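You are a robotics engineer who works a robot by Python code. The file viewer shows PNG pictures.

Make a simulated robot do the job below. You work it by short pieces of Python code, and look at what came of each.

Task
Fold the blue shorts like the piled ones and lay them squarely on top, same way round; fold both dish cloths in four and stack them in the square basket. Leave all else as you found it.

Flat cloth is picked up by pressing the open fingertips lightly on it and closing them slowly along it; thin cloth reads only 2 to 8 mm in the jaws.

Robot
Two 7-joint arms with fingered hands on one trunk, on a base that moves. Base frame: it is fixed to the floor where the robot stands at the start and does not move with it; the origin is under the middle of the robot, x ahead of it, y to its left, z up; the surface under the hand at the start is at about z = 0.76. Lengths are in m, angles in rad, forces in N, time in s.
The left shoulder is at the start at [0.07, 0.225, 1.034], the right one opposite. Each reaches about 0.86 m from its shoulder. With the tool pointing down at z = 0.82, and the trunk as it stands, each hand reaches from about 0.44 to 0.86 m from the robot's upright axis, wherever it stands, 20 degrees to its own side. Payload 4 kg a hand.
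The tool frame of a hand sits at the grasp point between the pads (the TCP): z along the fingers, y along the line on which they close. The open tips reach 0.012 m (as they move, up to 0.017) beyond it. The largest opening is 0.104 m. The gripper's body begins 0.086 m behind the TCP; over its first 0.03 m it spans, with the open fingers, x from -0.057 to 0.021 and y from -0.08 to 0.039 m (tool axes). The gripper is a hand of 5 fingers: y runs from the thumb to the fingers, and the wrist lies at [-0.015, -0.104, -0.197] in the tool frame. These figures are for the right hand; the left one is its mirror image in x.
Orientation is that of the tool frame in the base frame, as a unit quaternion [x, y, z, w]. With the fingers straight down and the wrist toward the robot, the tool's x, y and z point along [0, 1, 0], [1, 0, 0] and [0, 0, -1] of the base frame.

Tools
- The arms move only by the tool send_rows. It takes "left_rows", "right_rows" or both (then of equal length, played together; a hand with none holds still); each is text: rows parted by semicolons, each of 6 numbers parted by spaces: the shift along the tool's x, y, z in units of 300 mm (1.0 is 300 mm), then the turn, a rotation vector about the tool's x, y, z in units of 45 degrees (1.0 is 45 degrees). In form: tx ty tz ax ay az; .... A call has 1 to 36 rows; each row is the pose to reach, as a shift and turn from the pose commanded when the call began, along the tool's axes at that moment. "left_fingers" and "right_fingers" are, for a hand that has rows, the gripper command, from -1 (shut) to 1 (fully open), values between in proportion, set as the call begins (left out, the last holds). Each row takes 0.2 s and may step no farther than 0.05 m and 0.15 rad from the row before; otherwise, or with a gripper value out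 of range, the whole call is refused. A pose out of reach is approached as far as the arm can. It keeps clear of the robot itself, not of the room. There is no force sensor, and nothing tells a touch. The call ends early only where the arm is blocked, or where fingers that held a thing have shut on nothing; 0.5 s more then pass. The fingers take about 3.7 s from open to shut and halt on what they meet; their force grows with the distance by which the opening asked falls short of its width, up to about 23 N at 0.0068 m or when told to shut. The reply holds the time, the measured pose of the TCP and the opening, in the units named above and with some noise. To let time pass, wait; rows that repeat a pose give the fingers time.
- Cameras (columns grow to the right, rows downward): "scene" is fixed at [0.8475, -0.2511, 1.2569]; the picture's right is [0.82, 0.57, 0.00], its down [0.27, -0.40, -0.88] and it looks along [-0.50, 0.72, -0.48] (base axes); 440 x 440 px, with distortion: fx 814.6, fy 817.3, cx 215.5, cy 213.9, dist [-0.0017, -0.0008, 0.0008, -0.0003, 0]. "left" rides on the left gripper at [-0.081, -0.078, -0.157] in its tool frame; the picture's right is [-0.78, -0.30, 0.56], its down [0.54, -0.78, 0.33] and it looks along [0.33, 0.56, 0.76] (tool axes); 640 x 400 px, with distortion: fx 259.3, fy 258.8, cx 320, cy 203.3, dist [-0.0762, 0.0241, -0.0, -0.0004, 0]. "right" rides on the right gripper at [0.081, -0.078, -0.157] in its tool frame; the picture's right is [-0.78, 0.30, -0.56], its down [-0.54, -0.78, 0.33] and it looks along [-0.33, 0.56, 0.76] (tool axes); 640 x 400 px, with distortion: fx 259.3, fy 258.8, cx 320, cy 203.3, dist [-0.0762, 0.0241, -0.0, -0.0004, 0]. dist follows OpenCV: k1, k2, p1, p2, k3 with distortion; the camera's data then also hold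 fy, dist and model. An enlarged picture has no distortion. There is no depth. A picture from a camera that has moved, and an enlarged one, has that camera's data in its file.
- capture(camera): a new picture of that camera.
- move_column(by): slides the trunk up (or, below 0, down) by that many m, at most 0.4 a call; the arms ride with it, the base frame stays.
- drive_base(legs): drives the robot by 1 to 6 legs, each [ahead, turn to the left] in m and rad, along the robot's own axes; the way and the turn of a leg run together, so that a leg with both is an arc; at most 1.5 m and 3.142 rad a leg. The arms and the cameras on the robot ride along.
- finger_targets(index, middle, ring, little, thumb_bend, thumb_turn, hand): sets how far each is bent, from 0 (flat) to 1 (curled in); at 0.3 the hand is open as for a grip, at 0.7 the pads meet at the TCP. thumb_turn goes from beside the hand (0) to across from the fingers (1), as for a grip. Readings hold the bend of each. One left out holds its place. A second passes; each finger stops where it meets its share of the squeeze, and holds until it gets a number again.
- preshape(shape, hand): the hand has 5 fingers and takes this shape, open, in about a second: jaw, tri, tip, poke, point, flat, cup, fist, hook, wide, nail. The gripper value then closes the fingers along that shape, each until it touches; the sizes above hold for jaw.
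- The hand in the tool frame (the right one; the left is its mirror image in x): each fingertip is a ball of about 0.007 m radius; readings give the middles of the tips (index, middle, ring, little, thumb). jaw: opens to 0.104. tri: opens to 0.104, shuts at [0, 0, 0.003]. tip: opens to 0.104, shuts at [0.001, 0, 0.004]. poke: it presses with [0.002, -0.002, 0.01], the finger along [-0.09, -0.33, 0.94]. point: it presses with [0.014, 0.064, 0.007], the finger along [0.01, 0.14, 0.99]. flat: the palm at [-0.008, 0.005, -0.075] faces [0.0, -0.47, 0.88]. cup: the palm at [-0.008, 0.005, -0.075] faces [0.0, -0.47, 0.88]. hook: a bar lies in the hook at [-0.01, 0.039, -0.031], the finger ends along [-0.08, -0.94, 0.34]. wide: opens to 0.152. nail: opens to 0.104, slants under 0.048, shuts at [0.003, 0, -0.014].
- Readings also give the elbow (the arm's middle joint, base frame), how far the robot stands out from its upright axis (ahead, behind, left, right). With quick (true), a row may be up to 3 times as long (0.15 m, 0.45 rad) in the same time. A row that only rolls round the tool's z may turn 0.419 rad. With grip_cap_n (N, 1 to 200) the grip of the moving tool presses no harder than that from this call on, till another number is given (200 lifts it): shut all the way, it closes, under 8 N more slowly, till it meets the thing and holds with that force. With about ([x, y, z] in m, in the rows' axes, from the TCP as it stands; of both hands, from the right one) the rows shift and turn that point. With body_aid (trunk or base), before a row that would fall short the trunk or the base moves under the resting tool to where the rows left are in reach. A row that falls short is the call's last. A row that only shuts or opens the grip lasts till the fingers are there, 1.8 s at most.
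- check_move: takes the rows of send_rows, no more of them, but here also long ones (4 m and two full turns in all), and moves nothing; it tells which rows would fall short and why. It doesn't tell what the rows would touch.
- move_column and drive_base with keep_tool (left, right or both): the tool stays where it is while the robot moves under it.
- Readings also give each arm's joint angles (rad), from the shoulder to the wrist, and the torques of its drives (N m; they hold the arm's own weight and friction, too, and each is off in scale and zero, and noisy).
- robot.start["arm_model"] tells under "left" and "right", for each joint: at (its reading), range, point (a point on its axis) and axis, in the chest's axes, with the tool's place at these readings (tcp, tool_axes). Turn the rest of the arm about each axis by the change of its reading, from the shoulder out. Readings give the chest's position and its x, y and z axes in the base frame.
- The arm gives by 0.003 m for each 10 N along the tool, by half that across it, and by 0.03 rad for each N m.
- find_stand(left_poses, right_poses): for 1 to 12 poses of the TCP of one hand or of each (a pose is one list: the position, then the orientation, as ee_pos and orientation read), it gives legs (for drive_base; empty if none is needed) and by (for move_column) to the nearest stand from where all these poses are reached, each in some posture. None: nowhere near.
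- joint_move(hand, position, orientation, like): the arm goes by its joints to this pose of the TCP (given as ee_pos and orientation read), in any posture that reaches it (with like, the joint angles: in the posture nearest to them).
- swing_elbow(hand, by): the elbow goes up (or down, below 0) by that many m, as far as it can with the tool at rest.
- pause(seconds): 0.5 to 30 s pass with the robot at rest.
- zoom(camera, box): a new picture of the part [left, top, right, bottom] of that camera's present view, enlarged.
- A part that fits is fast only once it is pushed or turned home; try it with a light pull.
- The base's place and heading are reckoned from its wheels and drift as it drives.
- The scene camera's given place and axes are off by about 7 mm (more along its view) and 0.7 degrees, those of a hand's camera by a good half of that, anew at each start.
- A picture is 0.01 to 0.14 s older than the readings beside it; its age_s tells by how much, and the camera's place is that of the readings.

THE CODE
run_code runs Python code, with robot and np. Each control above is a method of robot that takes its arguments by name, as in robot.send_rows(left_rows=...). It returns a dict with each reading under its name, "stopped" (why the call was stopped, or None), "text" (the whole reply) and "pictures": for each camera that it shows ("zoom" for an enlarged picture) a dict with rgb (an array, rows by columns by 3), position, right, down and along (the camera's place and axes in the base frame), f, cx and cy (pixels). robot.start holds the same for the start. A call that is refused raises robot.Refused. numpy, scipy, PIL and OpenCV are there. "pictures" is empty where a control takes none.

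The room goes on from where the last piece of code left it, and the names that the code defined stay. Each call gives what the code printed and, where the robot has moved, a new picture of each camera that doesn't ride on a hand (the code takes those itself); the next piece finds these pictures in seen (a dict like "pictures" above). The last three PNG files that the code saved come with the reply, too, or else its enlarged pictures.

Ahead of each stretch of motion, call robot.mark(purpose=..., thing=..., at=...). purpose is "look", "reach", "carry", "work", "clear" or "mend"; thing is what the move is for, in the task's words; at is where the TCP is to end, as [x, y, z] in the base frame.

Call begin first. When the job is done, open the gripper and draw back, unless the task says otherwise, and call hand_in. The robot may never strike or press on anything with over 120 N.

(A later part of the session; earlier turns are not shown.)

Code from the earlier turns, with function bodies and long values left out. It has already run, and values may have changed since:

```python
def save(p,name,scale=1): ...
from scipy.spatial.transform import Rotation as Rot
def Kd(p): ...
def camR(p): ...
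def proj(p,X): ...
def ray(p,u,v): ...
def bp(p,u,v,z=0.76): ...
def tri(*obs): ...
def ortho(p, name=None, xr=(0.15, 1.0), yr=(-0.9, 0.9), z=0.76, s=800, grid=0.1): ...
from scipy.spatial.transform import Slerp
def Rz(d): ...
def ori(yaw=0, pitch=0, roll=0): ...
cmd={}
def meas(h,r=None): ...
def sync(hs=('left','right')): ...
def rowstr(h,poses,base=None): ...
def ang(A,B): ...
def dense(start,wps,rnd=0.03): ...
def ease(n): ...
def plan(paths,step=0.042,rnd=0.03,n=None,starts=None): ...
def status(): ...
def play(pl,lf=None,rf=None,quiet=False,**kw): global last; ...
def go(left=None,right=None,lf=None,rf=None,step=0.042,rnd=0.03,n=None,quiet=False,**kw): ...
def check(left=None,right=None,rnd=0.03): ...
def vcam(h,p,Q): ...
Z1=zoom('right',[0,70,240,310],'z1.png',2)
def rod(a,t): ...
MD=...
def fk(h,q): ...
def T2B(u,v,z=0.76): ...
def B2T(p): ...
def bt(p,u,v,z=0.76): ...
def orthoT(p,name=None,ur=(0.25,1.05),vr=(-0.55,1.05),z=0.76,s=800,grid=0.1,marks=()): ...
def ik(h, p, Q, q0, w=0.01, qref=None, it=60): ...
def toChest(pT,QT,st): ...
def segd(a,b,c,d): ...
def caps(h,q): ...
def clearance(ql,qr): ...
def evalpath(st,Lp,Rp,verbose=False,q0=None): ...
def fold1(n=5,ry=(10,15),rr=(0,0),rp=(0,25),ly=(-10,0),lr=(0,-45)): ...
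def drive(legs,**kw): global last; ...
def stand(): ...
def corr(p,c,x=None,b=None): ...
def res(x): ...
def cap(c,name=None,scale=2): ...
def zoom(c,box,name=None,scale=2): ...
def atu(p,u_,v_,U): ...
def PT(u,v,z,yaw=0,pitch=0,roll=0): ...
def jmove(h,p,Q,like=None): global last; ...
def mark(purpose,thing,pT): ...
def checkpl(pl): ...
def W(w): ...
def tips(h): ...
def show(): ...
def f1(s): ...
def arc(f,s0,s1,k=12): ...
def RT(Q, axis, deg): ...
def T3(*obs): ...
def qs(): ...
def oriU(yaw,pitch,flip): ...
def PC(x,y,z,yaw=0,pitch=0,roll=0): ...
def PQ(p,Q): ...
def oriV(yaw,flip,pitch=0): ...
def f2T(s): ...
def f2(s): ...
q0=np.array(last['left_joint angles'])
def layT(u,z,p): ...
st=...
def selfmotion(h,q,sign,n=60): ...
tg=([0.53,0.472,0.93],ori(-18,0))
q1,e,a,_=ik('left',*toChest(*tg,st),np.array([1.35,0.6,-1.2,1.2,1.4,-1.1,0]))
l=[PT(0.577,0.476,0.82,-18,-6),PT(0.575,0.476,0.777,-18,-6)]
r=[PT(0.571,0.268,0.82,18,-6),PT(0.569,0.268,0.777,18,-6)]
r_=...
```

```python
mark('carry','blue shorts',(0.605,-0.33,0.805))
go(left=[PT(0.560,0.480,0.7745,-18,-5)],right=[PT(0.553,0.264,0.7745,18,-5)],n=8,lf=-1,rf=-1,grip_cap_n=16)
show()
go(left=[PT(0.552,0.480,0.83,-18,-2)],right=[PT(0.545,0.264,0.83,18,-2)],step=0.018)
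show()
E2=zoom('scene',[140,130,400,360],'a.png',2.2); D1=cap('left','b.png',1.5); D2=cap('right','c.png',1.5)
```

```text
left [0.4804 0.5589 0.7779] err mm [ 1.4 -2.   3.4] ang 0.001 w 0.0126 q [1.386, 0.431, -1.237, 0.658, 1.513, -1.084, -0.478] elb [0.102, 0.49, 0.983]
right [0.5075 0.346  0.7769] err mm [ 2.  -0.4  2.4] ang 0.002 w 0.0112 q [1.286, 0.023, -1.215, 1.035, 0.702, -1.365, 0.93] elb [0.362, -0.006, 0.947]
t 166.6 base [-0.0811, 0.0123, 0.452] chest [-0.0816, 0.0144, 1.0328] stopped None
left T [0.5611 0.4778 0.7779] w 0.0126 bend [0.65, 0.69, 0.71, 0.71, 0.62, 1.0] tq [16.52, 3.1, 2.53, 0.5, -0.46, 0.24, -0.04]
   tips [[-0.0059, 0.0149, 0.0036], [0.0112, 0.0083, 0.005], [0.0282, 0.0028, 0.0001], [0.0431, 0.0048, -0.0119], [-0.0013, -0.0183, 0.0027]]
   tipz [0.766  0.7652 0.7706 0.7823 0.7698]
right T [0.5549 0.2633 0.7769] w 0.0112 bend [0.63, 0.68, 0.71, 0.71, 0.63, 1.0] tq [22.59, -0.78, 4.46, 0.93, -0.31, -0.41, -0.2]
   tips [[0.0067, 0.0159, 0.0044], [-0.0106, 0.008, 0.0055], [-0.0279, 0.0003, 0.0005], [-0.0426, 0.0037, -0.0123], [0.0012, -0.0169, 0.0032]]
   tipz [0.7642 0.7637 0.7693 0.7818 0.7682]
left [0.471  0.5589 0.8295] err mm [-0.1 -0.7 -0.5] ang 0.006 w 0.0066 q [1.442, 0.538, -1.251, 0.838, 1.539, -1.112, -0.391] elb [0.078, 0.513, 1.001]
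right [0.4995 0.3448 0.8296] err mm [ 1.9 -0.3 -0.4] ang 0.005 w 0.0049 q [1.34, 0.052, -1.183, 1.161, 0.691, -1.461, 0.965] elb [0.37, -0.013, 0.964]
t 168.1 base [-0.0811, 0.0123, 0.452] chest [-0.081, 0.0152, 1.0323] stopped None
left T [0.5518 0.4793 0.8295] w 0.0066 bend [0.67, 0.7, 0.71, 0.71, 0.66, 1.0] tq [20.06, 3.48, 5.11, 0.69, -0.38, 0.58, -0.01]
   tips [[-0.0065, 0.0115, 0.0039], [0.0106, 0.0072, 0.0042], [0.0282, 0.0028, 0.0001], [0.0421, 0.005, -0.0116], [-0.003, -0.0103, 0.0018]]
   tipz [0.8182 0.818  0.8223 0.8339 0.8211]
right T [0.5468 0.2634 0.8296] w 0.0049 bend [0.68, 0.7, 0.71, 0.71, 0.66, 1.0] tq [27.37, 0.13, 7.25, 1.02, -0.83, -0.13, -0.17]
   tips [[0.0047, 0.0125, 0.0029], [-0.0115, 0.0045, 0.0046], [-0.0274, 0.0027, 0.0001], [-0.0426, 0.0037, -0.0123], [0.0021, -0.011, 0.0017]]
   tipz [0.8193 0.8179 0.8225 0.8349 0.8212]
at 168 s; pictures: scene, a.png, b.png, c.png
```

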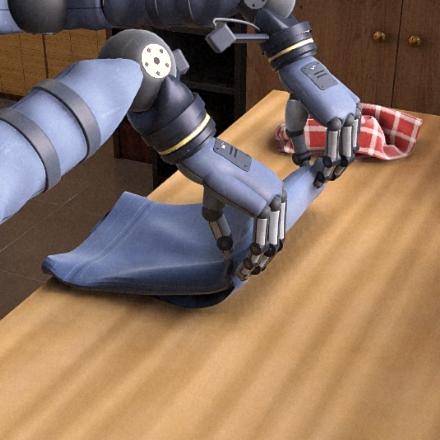

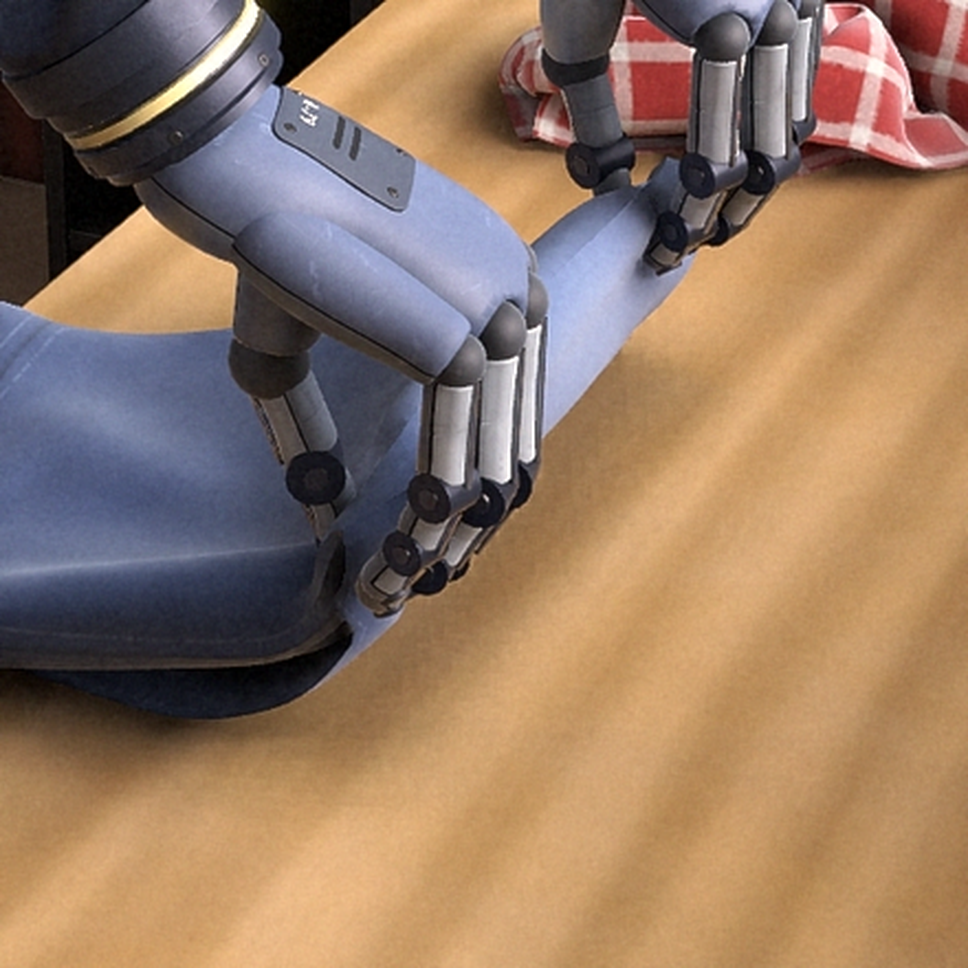

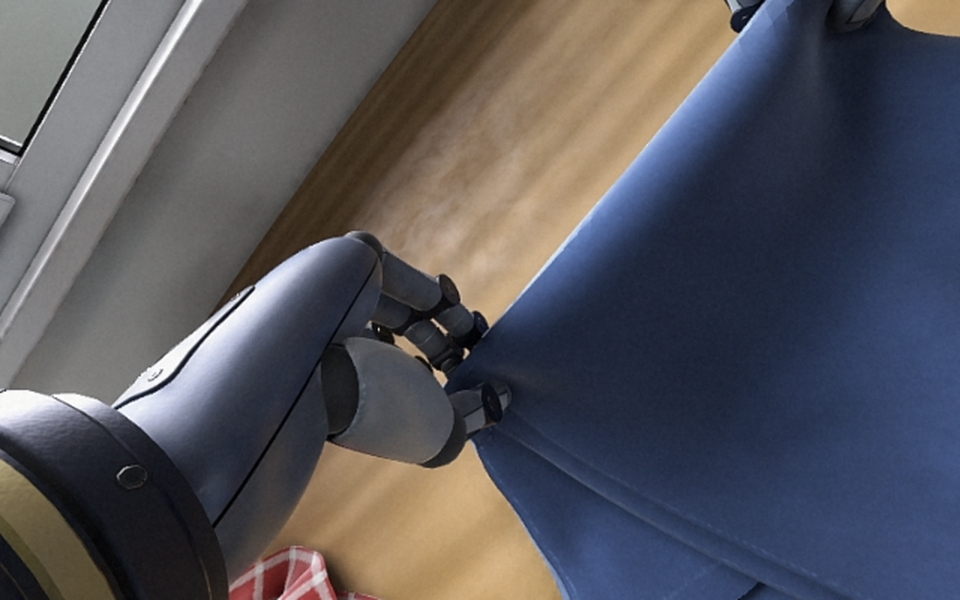

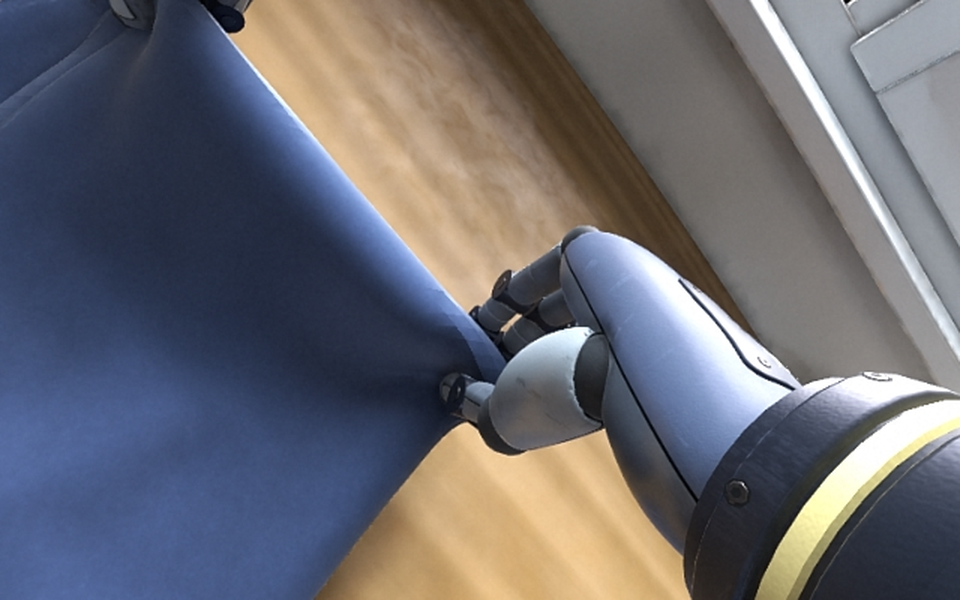

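```python
st=stand(); stF=(0.02,-0.04,-28.0,0)
def viaStand(pT,QT,a,b):  # pose for stand b -> same arm pose at stand a
    p,Q=toChest(pT,QT,b); return Rz(a[2])@p+[a[0],a[1],1.0335+b[3]],Rz(a[2])@Q
VL,VR=-0.220,-0.436
la=viaStand([0.365,VL,1.075],ori(-18,10),st,stF); ra=viaStand([0.365,VR,1.075],ori(18,10),st,stF)
print(la[0],ra[0])
l1=[PT(0.53,0.48,0.92,-18,2),PT(0.45,0.48,1.075,-18,10)]; r1=[PT(0.523,0.264,0.92,18,2),PT(0.443,0.264,1.075,18,10)]
# rigid blend of the pair
c0=np.array([0.4465,0.372,1.075]); c1=(la[0]+ra[0])/2; l2=[];r2=[]
for s in np.linspace(0,1,7)[1:]:
    c=c0+(c1-c0)*s+np.array([0.03,0,0])*np.sin(np.pi*s); y=-1.9+(45+1.9)*s; d=Rz(y)@np.array([0,0.108,0])
    l2.append(PT(*(c+d),-18+45*s,10)); r2.append(PT(*(c-d),18+45*s,10))
def pairplan(l,r,step=0.04):
    # same path parameter for both hands
    Lp=[cmd['left']]+l; Rp=[cmd['right']]+r
    ds=[max(np.linalg.norm(Lp[i+1][0]-Lp[i][0]),np.linalg.norm(Rp[i+1][0]-Rp[i][0]),ang(Lp[i+1][1],Lp[i][1])/3,ang(Rp[i+1][1],Rp[i][1])/3)+1e-6 for i in range(len(l))]
    s=np.concatenate([[0],np.cumsum(ds)]); n=1
    while np.diff(np.concatenate([[0],ease(n)])).max()*s[-1]>step: n+=1
    ss=np.clip(ease(n)*s[-1],0,s[-1]); out={}
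    for h,W_ in (('left',Lp),('right',Rp)):
        Ps=np.array([w[0] for w in W_]); qq=Slerp(s,Rot.from_matrix([w[1] for w in W_]))(ss).as_matrix()
        out[h]=list(zip(np.stack([np.interp(ss,s,Ps[:,i]) for i in range(3)],1),qq))
    return out
pl=pairplan(l1+l2,r1+r2,0.035); print(len(pl['left']))
r_=checkpl(pl)
if 'every row is in reach' in r_['text']: play(pl)
D1=cap('left','b.png',1.5); D2=cap('right','c.png',1.5)
```

```text
[0.2935 0.1442 1.075 ] [ 0.4463 -0.0086  1.075 ]
20
every row is in reach
left fingertips at the last pose, as now bent (base frame): [[0.282, 0.189, 1.074], [0.267, 0.201, 1.072], [0.254, 0.212, 1.076], [0.245, 0.223, 1.088], [0.262, 0.18, 1.071]]
right fingertips at the last pose, as now bent (base frame): [[0.442, 0.072, 1.073], [0.458, 0.061, 1.07], [0.471, 0.053, 1.075], [0.485, 0.048, 1.087], [0.439, 0.052, 1.071]]
left [0.2679 0.187  1.0743] err mm [ 0.2 -0.8 -0.7] ang 0.006 w 0.0065 q [2.398, 0.29, -1.524, 2.049, 1.63, -1.735, 1.878] elb [0.045, 0.411, 1.27]
right [0.4432 0.0595 1.0739] err mm [ 1.  -1.1 -1.1] ang 0.002 w 0.0014 q [1.566, 0.969, -0.817, 1.895, 1.686, -1.466, 0.176] elb [0.375, -0.306, 1.045]
t 172.7 base [-0.0811, 0.0123, 0.452] chest [-0.0809, 0.0148, 1.0325] stopped None
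at 174 s; pictures: scene, b.png, c.png
```

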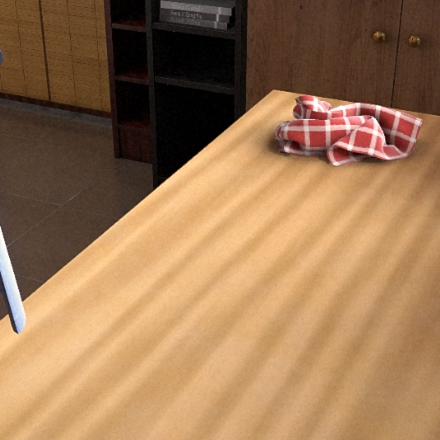

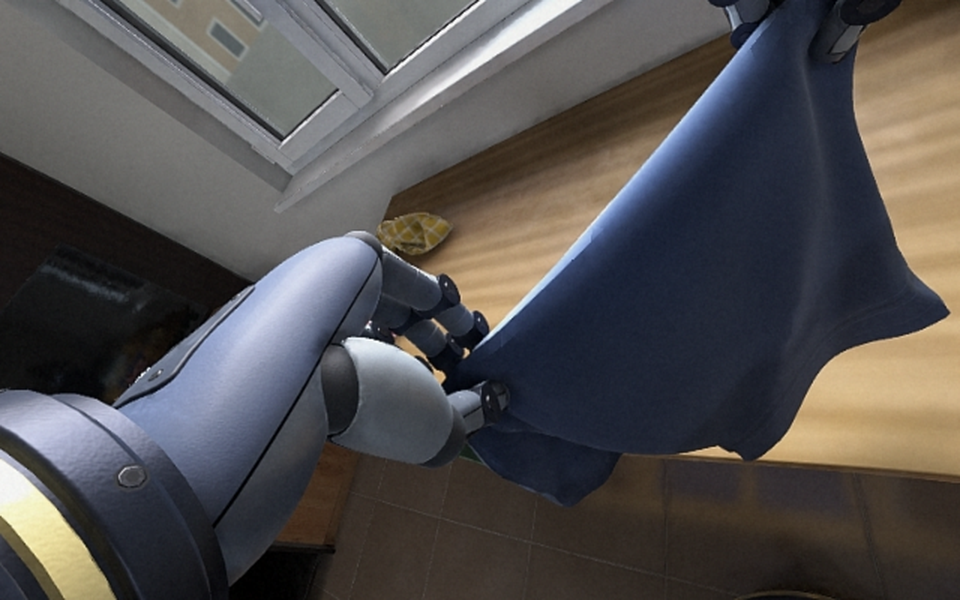

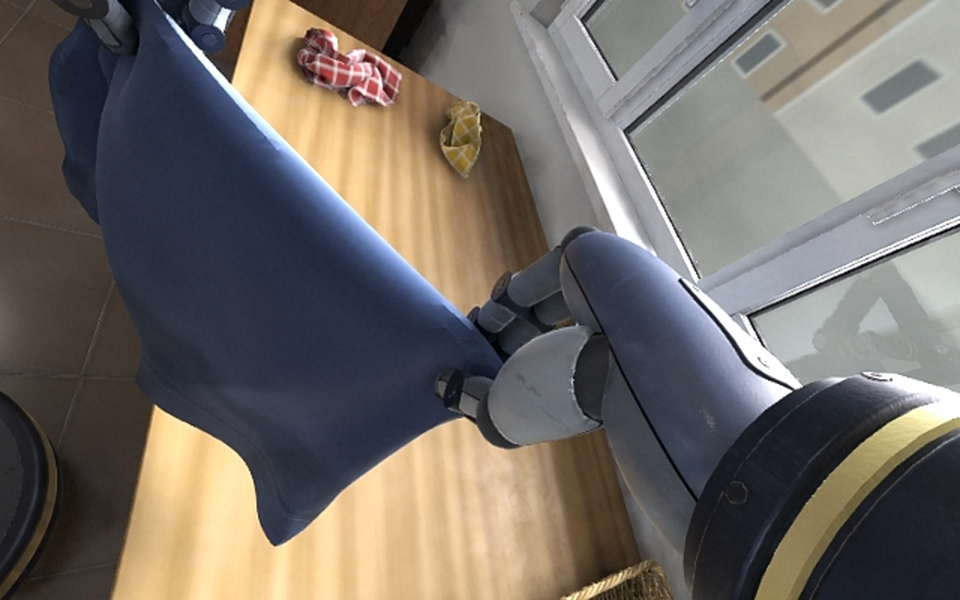

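```python
mark('carry','blue shorts',(0.365,-0.328,1.075))
drive([[0,np.radians(-57.8)],[0.119,np.radians(12.8)]])
show()
D1=cap('left','b.png',2); D2=cap('right','c.png',2)
orthoT(D2,'a.png',(0.25,1.05),(-0.55,0.1),0.782,1300,0.05)
```

```text
left [ 0.385  -0.1627  1.0748] err mm [0. 0. 0.] ang 0.000 w 0.0063 q [2.393, 0.293, -1.52, 2.051, 1.628, -1.735, 1.878] elb [0.391, 0.154, 1.269]
right [ 0.4161 -0.3777  1.0746] err mm [0. 0. 0.] ang 0.000 w 0.0014 q [1.566, 0.965, -0.817, 1.89, 1.684, -1.471, 0.176] elb [0.108, -0.583, 1.045]
t 178.1 base [0.0201, -0.0338, -0.344] chest [0.018, -0.033, 1.0325] stopped None
stand (np.float64(0.0127), np.float64(-0.0354), np.float64(-28.61), np.float64(-0.001))
left T [ 0.3552 -0.2203  1.0748] w 0.0063 bend [0.67, 0.7, 0.71, 0.71, 0.66, 1.0] tq [10.63, 3.08, 3.91, -4.64, -0.72, -0.78, 0.01]
   tips [[-0.0065, 0.0115, 0.0039], [0.0116, 0.0063, 0.0043], [0.0282, 0.0028, 0.0001], [0.0422, 0.0036, -0.0114], [-0.004, -0.0093, 0.0022]]
   tipz [1.066  1.0647 1.0682 1.0796 1.064 ]
right T [ 0.3527 -0.4375  1.0746] w 0.0014 bend [0.66, 0.7, 0.72, 0.72, 0.68, 1.0] tq [17.99, 0.12, 7.5, -2.47, -0.67, 1.03, -0.04]
   tips [[0.0049, 0.0116, 0.0041], [-0.0102, 0.0048, 0.0064], [-0.0279, -0.0001, 0.0001], [-0.0425, 0.0017, -0.0118], [0.0037, -0.0087, 0.0027]]
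   tipz [1.0656 1.0621 1.0675 1.0795 1.0634]
at 179 s; pictures: scene, b.png, c.png, a.png
```

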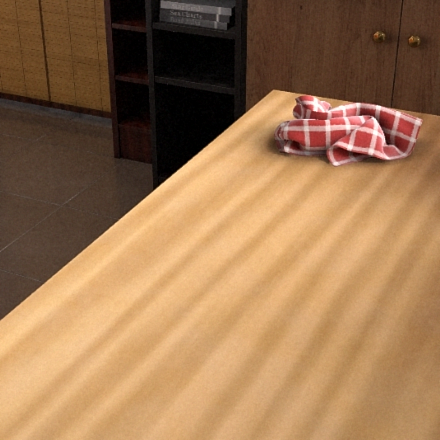

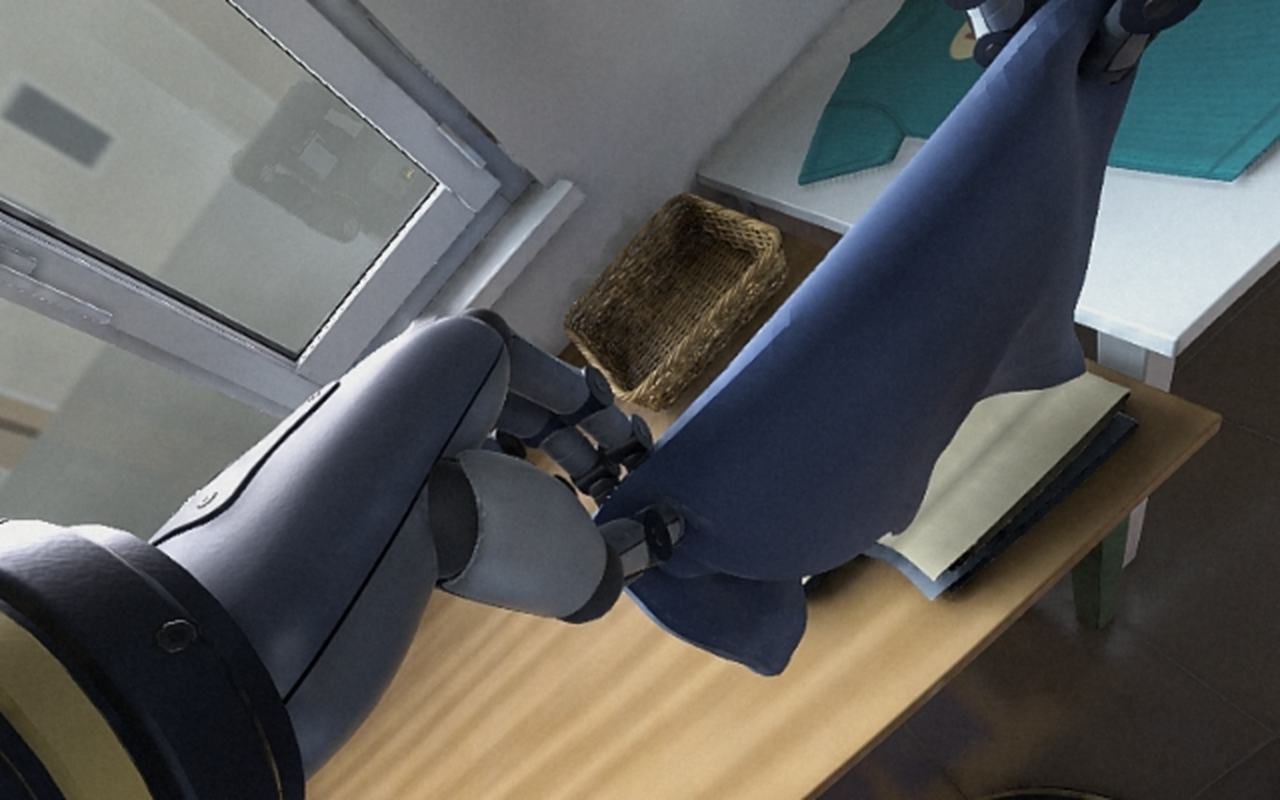

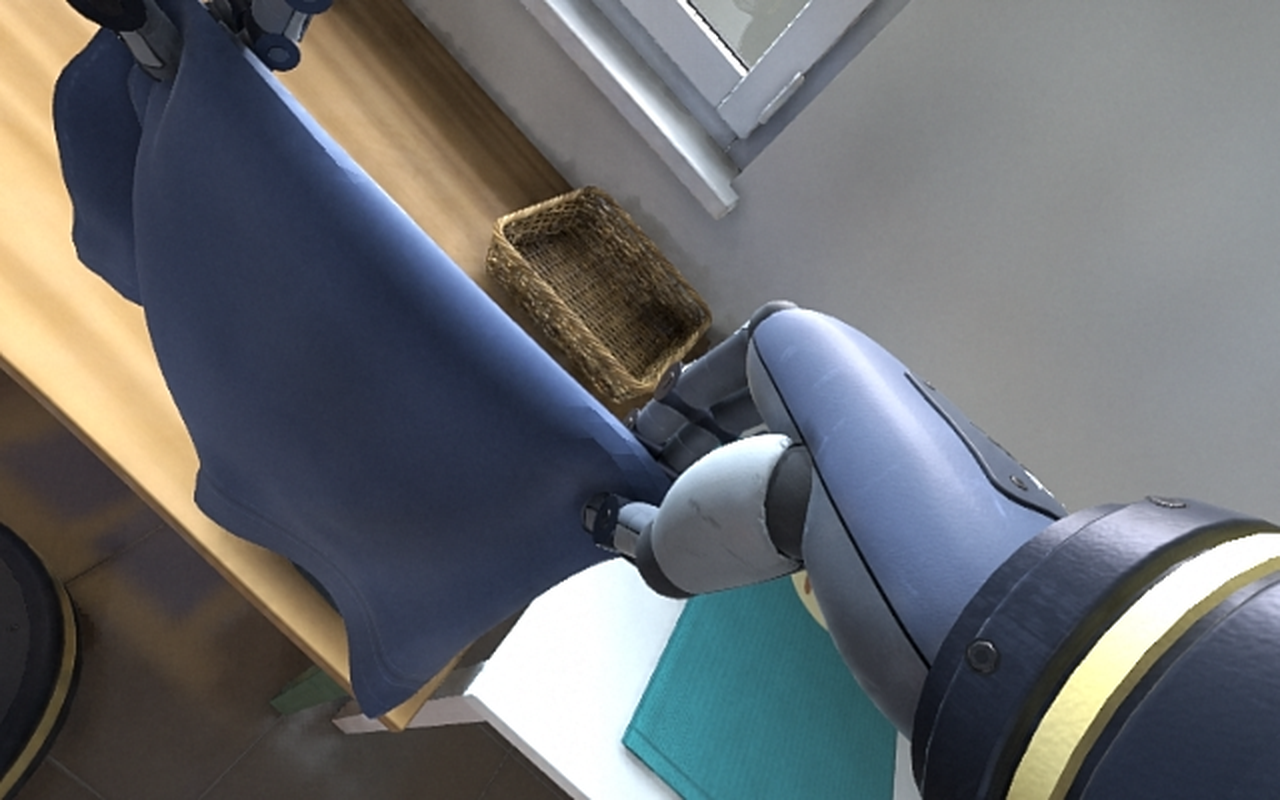

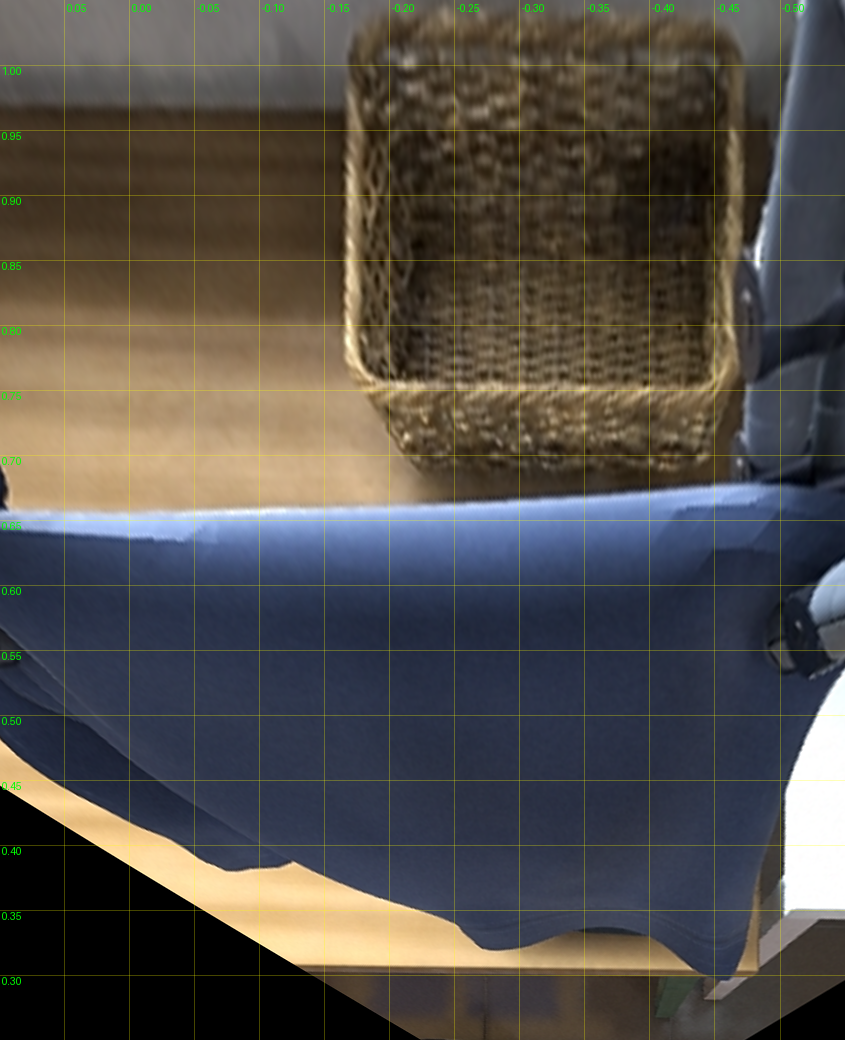

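```python
print('table corner',T3((D1,611,208),(D2,202.5,364.5)),bt(D1,611,208,0.762),bt(D2,202.5,364.5,0.762))
print('pile waistL',bt(D1,467.5,290.5,0.782),'waistR',bt(D1,565.5,196,0.782))
print('waist corner R',T3((D1,542.5,186.5),(D2,186,359)),'waist L',T3((D1,450,267),(D2,97.5,249)),'hem',T3((D1,387.5,337.5),(D2,38.5,127)))
print('ref',bt(corr(Z1,'right'),94,290.5,0.782),bt(corr(Z1,'right'),313.5,351,0.782),bt(corr(Z1,'right'),312,391,0.762),bt(corr(Z1,'right'),164.5,26.5,0.782),bt(corr(Z1,'right'),401,157,0.782))
```

```text
table corner (array([ 0.3046, -0.4871,  0.7721]), np.float64(0.0018)) [ 0.3044 -0.4919  0.762 ] [ 0.3082 -0.4894  0.762 ]
pile waistL [ 0.3507 -0.2803  0.782 ] waistR [ 0.3471 -0.473   0.782 ]
waist corner R (array([ 0.3051, -0.4254,  0.9115]), np.float64(0.0326)) waist L (array([ 0.3197, -0.2928,  0.9072]), np.float64(0.0268)) hem (array([ 0.3291, -0.1825,  0.932 ]), np.float64(0.0005))
ref [ 0.353  -0.2754  0.782 ] [ 0.3518 -0.4676  0.782 ] [ 0.3106 -0.4878  0.762 ] [ 0.6197 -0.1899  0.782 ] [ 0.6178 -0.4623  0.782 ]
at 179 s; pictures: none, as the robot has not moved
```

```python
VL,VR=-0.226,-0.442
prof=[(0.352,1.03,6),(0.37,0.99,3),(0.405,0.952,0),(0.49,0.878,-5),(0.555,0.825,-9),(0.585,0.803,-10)]
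l=[PT(u,VL,z,-18,p) for u,z,p in prof]; r=[PT(u-0.002,VR,z,18,p) for u,z,p in prof]
pl=pairplan(l,r,0.025); r_=checkpl(pl)
if 'every row is in reach' in r_['text']: play(pl)
D1=cap('left','b.png',2); D2=cap('right','c.png',2)
```

```text
every row is in reach
left fingertips at the last pose, as now bent (base frame): [[0.623, -0.141, 0.797], [0.62, -0.122, 0.797], [0.62, -0.105, 0.802], [0.626, -0.092, 0.814], [0.603, -0.135, 0.802]]
right fingertips at the last pose, as now bent (base frame): [[0.653, -0.336, 0.797], [0.653, -0.353, 0.796], [0.657, -0.371, 0.803], [0.668, -0.382, 0.814], [0.635, -0.346, 0.801]]
left [ 0.6101 -0.1338  0.8095] err mm [-2.8 -1.   6.5] ang 0.007 w 0.0068 q [1.799, 0.49, -1.929, 1.625, 1.292, -1.199, 1.403] elb [0.483, 0.187, 1.094]
right [ 0.6419 -0.3457  0.8094] err mm [-2.5  0.8  6.4] ang 0.006 w 0.0012 q [1.386, 0.258, -1.173, 0.88, 1.332, -1.269, -0.269] elb [0.287, -0.438, 0.981]
t 186.5 base [0.02, -0.0337, -0.344] chest [0.0151, -0.0322, 1.033] stopped None
at 188 s; pictures: scene, b.png, c.png
```

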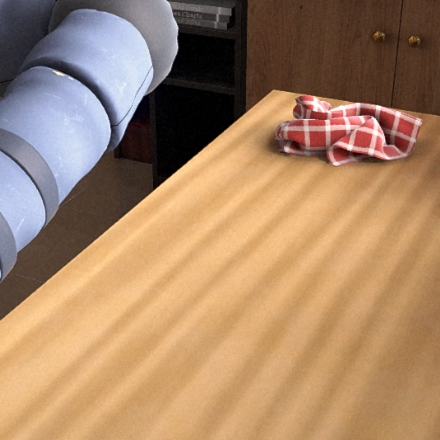

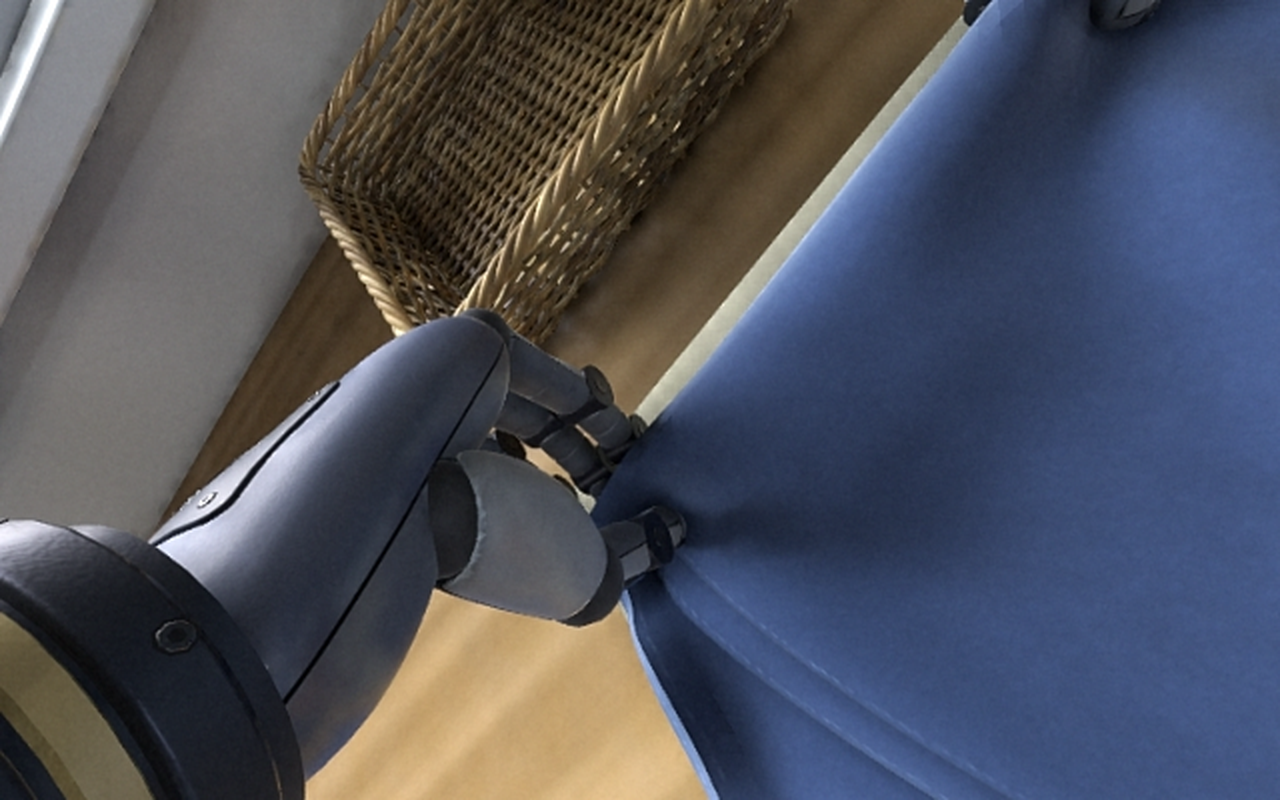

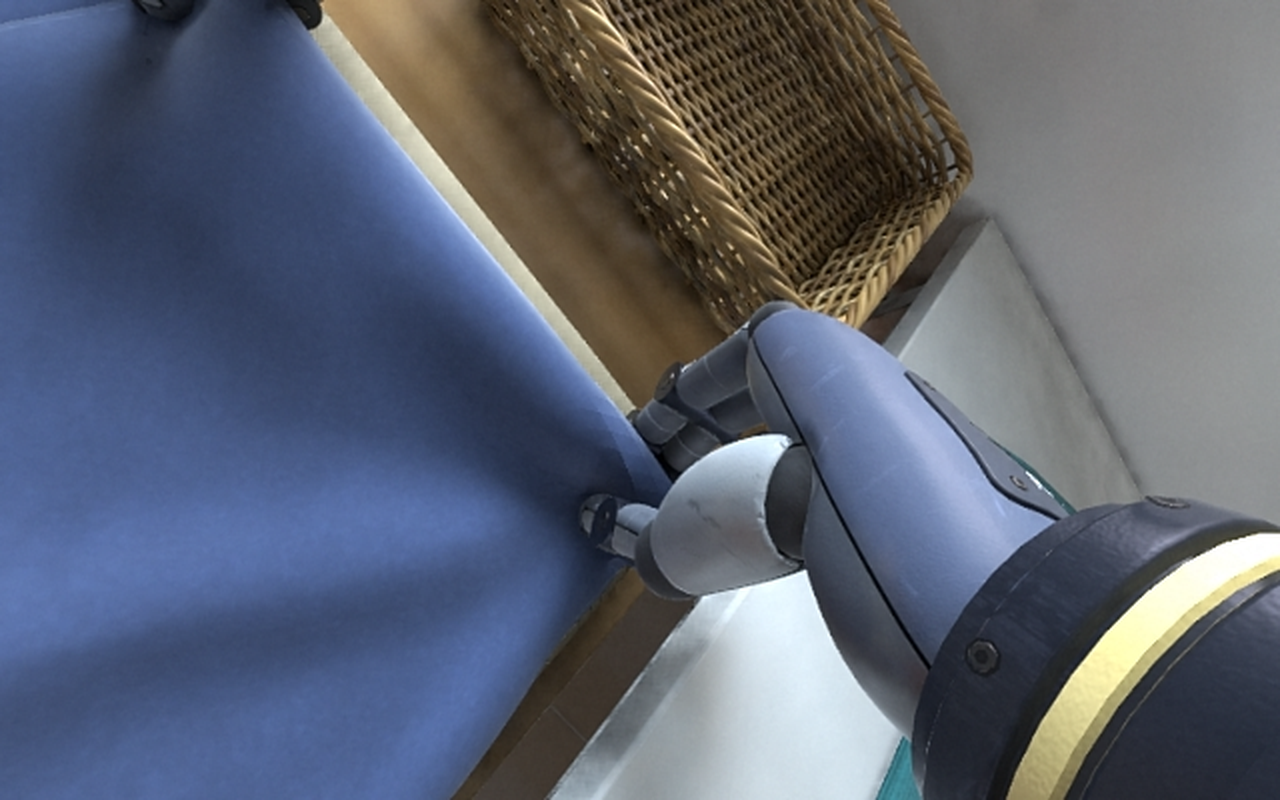

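```python
for z in (0.78,0.79): print(z,bt(D1,320,203,z),bt(D1,482,6,z),bt(D2,318,203,z),bt(D2,163,6,z),bt(D1,293,253,z))
print('blue edge',bt(D1,400,130,0.82),bt(D2,240,130,0.82),'right side',bt(D2,225,398,0.79),bt(D2,275,328,0.79),'left side',bt(D1,352,396,0.79))
mark('clear','blue shorts',(0.50,-0.2,1.0))
go(left=[PT(0.59,VL,0.814,-18,-8),PT(0.606,VL-0.005,0.813,-18,-8)],right=[PT(0.588,VR,0.814,18,-8),PT(0.604,VR+0.005,0.813,18,-8)],lf=W(0.046),rf=W(0.046),n=8,rnd=0)
l=[PT(0.612,VL-0.005,0.835,-18,-5),PT(0.60,VL,0.88,-18,0),PT(0.50,-0.13,1.02,-25,-10,-5)]
r=[PT(0.61,VR+0.005,0.835,18,-5),PT(0.598,VR,0.88,18,0),PT(0.47,-0.46,1.02,5,-10,0)]
r_=check(left=l,right=r)
if 'every row is in reach' in r_['text']: go(left=l,right=r)
D1=cap('left','a.png',2); D2=cap('right','b.png',2)
orthoT(D2,'c.png',(0.28,0.72),(-0.52,-0.08),0.79,2000,0.05)
```

```text
0.78 [ 0.6252 -0.2458  0.78  ] [ 0.6238 -0.4508  0.78  ] [ 0.6218 -0.4231  0.78  ] [ 0.6232 -0.2202  0.78  ] [ 0.6139 -0.1949  0.78  ]
0.79 [ 0.6193 -0.248   0.79  ] [ 0.618  -0.4426  0.79  ] [ 0.616 -0.421  0.79 ] [ 0.6173 -0.2283  0.79  ] [ 0.6086 -0.1997  0.79  ]
blue edge [ 0.5897 -0.3264  0.82  ] [ 0.5869 -0.3437  0.82  ] right side [ 0.4727 -0.4695  0.79  ] [ 0.5234 -0.4644  0.79  ] left side [ 0.4992 -0.1662  0.79  ]
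left [ 0.634  -0.1339  0.8132] err mm [-0.4  0.6  0.2] ang 0.007 w 0.0466 q [1.798, 0.482, -1.923, 1.573, 1.271, -1.192, 1.375] elb [0.484, 0.185, 1.094]
right [ 0.6644 -0.3376  0.8133] err mm [0.1 0.7 0.3] ang 0.004 w 0.0473 q [1.403, 0.197, -1.155, 0.78, 1.33, -1.234, -0.305] elb [0.298, -0.421, 0.986]
t 189.6 base [0.0201, -0.0338, -0.344] chest [0.0184, -0.0327, 1.0327] stopped None
every row is in reach
left fingertips at the last pose, as now bent (base frame): [[0.54, -0.065, 1.011], [0.545, -0.049, 1.009], [0.55, -0.034, 1.012], [0.56, -0.02, 1.022], [0.485, -0.042, 1.022]]
right fingertips at the last pose, as now bent (base frame): [[0.563, -0.368, 1.011], [0.567, -0.385, 1.011], [0.572, -0.401, 1.014], [0.58, -0.413, 1.026], [0.505, -0.389, 1.022]]
left [ 0.5147 -0.0504  1.0203] err mm [0.6 0.7 0.3] ang 0.005 w 0.0466 q [2.203, 0.817, -1.688, 1.962, 1.688, -1.485, 1.229] elb [0.421, 0.303, 1.173]
right [ 0.5361 -0.3813  1.0199] err mm [ 0.6  0.4 -0.1] ang 0.002 w 0.0467 q [1.663, 0.546, -1.066, 1.349, 1.422, -1.663, 0.19] elb [0.228, -0.513, 1.07]
t 192.0 base [0.0201, -0.0338, -0.344] chest [0.0188, -0.0329, 1.033] stopped None
at 192 s; pictures: scene, a.png, b.png, c.png
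```

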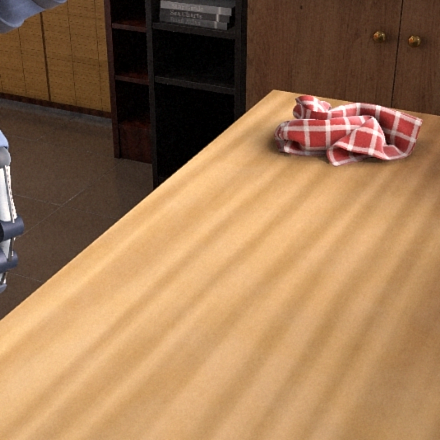

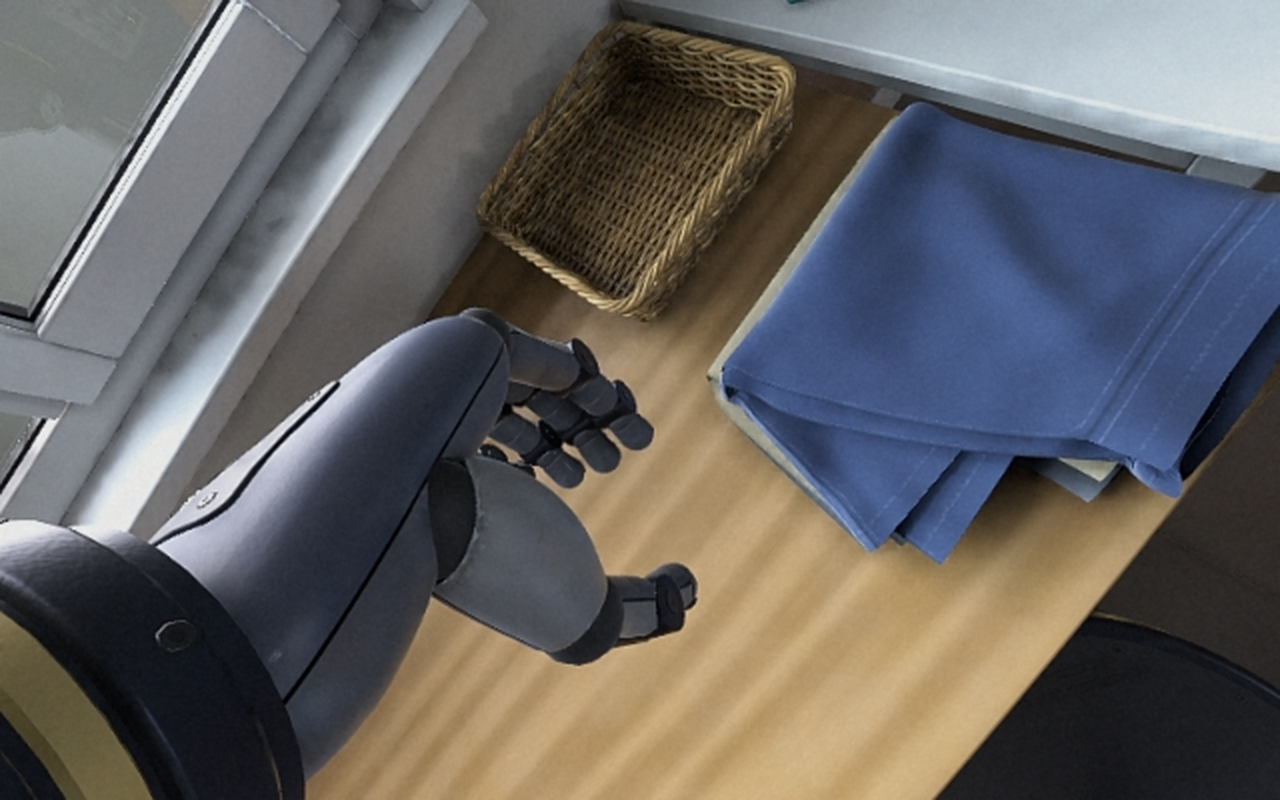

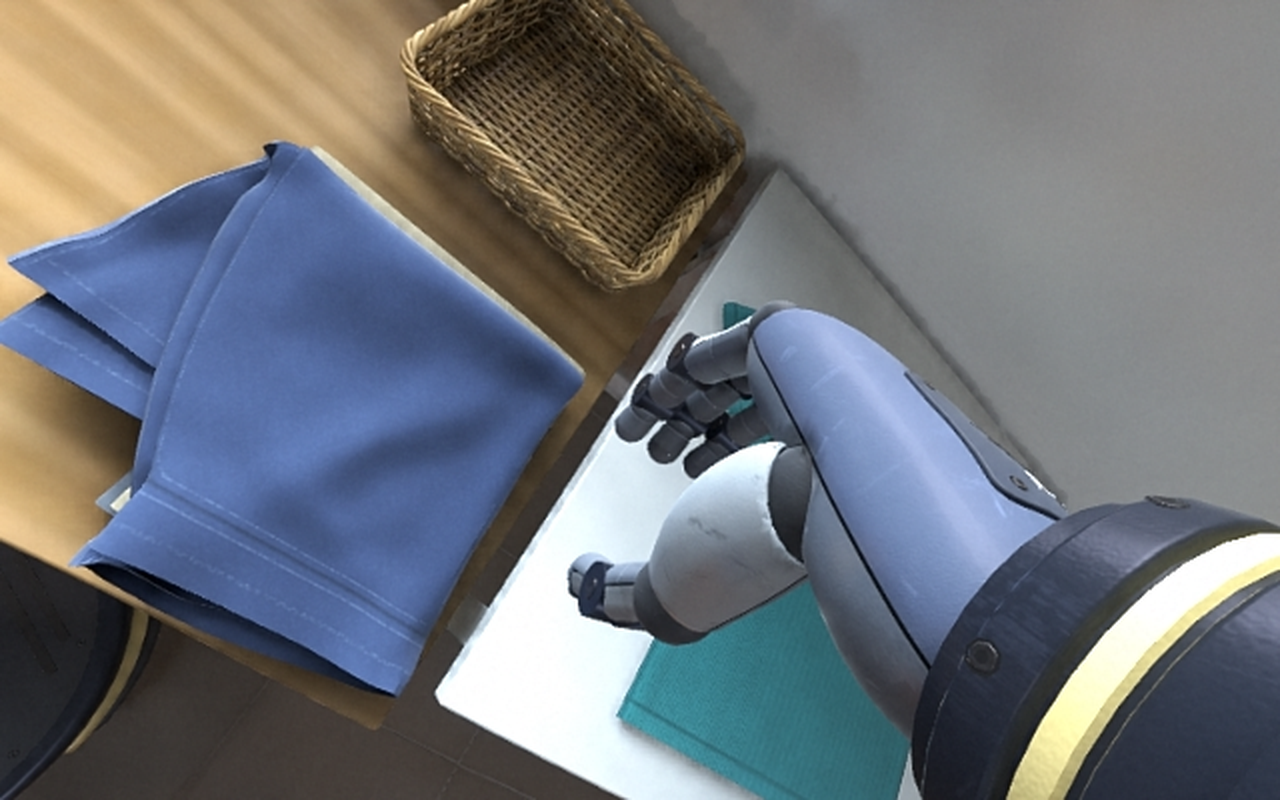

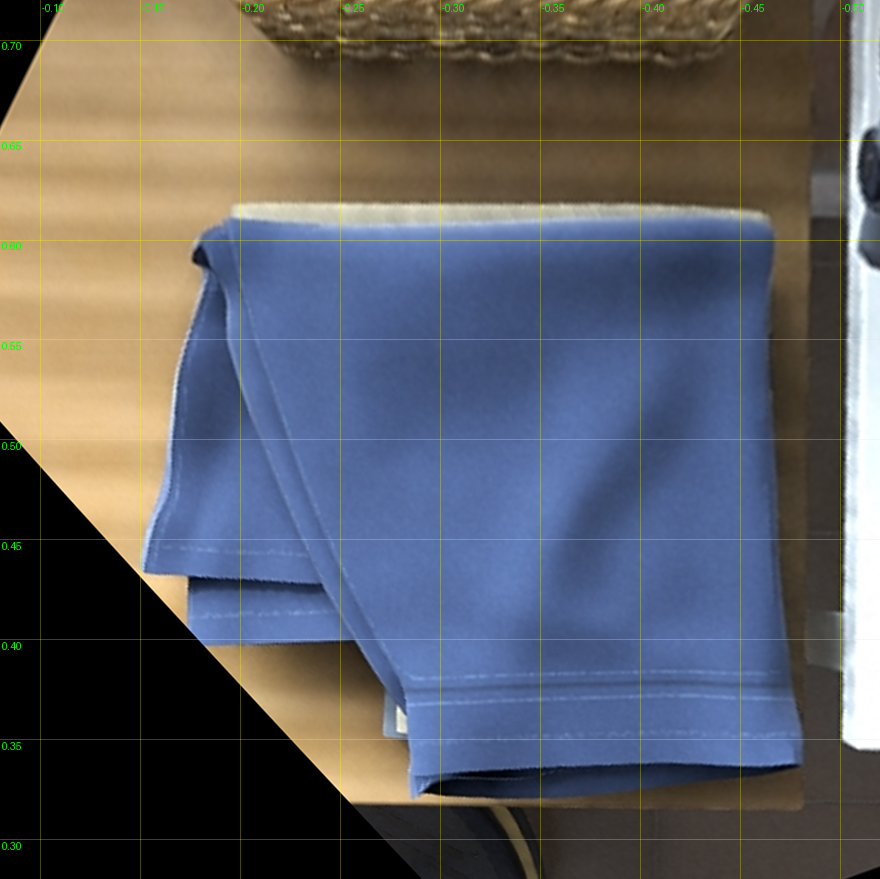

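```python
for n,a,b in [('fold left',(724,368),(288,143)),('fold right',(912,103),(584,378)),('pile farL',(707,376),(311,147)),('hem top',(872,551),(9,260)),('hem low',(943,562),(0,342)),('waist L',(1178,497),(71,564)),('band L',(1091,443),(147,485)),('pile waistL',(1104,481),(111,500))]:
    print(n,T3((D1,a[0]/2,a[1]/2),(D2,b[0]/2,b[1]/2)))
E1=zoom('left',[340,150,620,310],'a.png',2)
```

```text
fold left (array([ 0.5862, -0.2054,  0.8324]), np.float64(0.0026))
fold right (array([ 0.5933, -0.4598,  0.8212]), np.float64(0.0007))
pile farL (array([ 0.6144, -0.196 ,  0.7912]), np.float64(0.0016))
hem top (array([ 0.4342, -0.159 ,  0.8027]), np.float64(0.0003))
hem low (array([ 0.3962, -0.1809,  0.7876]), np.float64(0.001))
waist L (array([ 0.3223, -0.2892,  0.8   ]), np.float64(0.0015))
band L (array([ 0.373 , -0.2901,  0.8116]), np.float64(0.0012))
pile waistL (array([ 0.3548, -0.2784,  0.795 ]), np.float64(0.0025))
at 192 s; pictures: a.png
```

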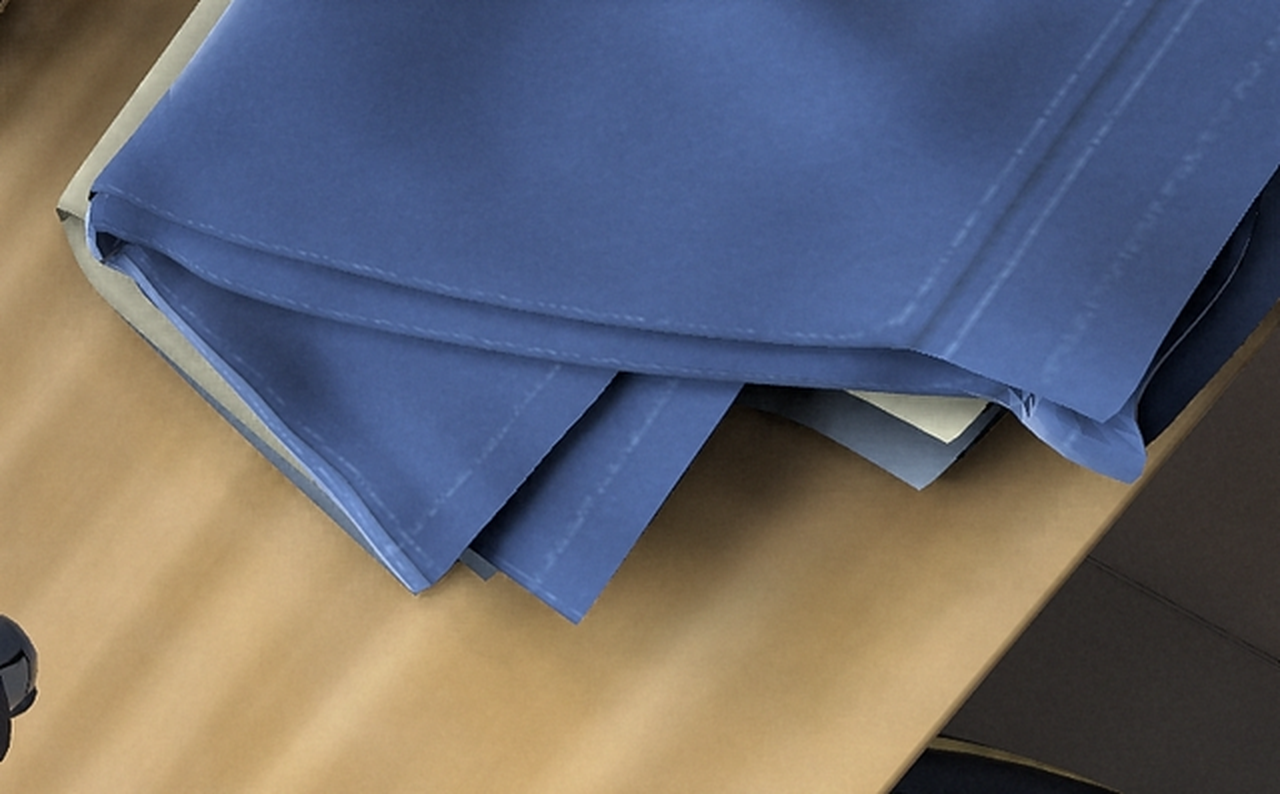

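```python
mark('mend','blue shorts',(0.60,-0.334,0.812))
VL,VR=-0.232,-0.436
l1=[PT(0.578,VL,0.87,-18,-6),PT(0.576,VL,0.808,-18,-8)]; r1=[PT(0.58,VR,0.87,18,-6),PT(0.578,VR,0.808,18,-8)]
l2=[PT(0.564,VL+0.003,0.809,-18,-6)]; r2=[PT(0.566,VR-0.003,0.809,18,-6)]
l3=[PT(0.578,VL+0.004,0.816,-18,-12),PT(0.596,VL+0.005,0.812,-18,-20)]; r3=[PT(0.579,VR-0.002,0.816,18,-12),PT(0.596,VR-0.001,0.812,18,-20)]
r_=check(left=l1+l2+l3+[PT(0.612,VL,0.813,-18,-15)],right=r1+r2+r3+[PT(0.612,VR,0.813,18,-15)],rnd=0)
if 'every row is in reach' in r_['text']:
    go(left=l1,right=r1,step=0.035); show()
    D1=cap('left','a.png',1.5); D2=cap('right','b.png',1.5)
```

```text
every row is in reach
left fingertips at the last pose, as now bent (base frame): [[0.667, -0.144, 0.801], [0.67, -0.128, 0.801], [0.674, -0.112, 0.805], [0.682, -0.098, 0.815], [0.611, -0.129, 0.817]]
right fingertips at the last pose, as now bent (base frame): [[0.695, -0.317, 0.801], [0.703, -0.332, 0.801], [0.711, -0.347, 0.805], [0.723, -0.357, 0.816], [0.646, -0.349, 0.818]]
left [ 0.6057 -0.1398  0.8083] err mm [0.7 0.3 0.3] ang 0.004 w 0.0466 q [1.822, 0.476, -1.951, 1.672, 1.246, -1.201, 1.48] elb [0.483, 0.183, 1.099]
right [ 0.6391 -0.3402  0.8081] err mm [0.6 1.1 0.1] ang 0.007 w 0.0467 q [1.368, 0.312, -1.182, 0.993, 1.335, -1.23, -0.209] elb [0.276, -0.453, 0.975]
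t 194.1 base [0.0201, -0.0338, -0.344] chest [0.0186, -0.0327, 1.0316] stopped None
left T [ 0.5768 -0.2318  0.8083] w 0.0466 bend [0.52, 0.53, 0.53, 0.52, 0.51, 1.0] tq [15.58, -0.54, 5.97, -1.2, -0.5, 0.07, 0.12]
   tips [[-0.0058, 0.0309, 0.0036], [0.0102, 0.0305, 0.0043], [0.0268, 0.0302, -0.0005], [0.0416, 0.033, -0.0118], [-0.0001, -0.0298, 0.0038]]
   tipz [0.7935 0.7928 0.7976 0.8084 0.8016]
right T [ 0.5788 -0.435   0.8081] w 0.0467 bend [0.52, 0.52, 0.52, 0.52, 0.52, 1.0] tq [26.5, 0.14, 6.65, 2.04, -0.03, 0.69, 0.01]
   tips [[0.0058, 0.0302, 0.0039], [-0.0108, 0.0295, 0.0035], [-0.0282, 0.0299, -0.0001], [-0.0422, 0.0331, -0.0118], [-0.0004, -0.0307, 0.0027]]
   tipz [0.7932 0.7936 0.7971 0.8082 0.8025]
at 194 s; pictures: scene, a.png, b.png
```

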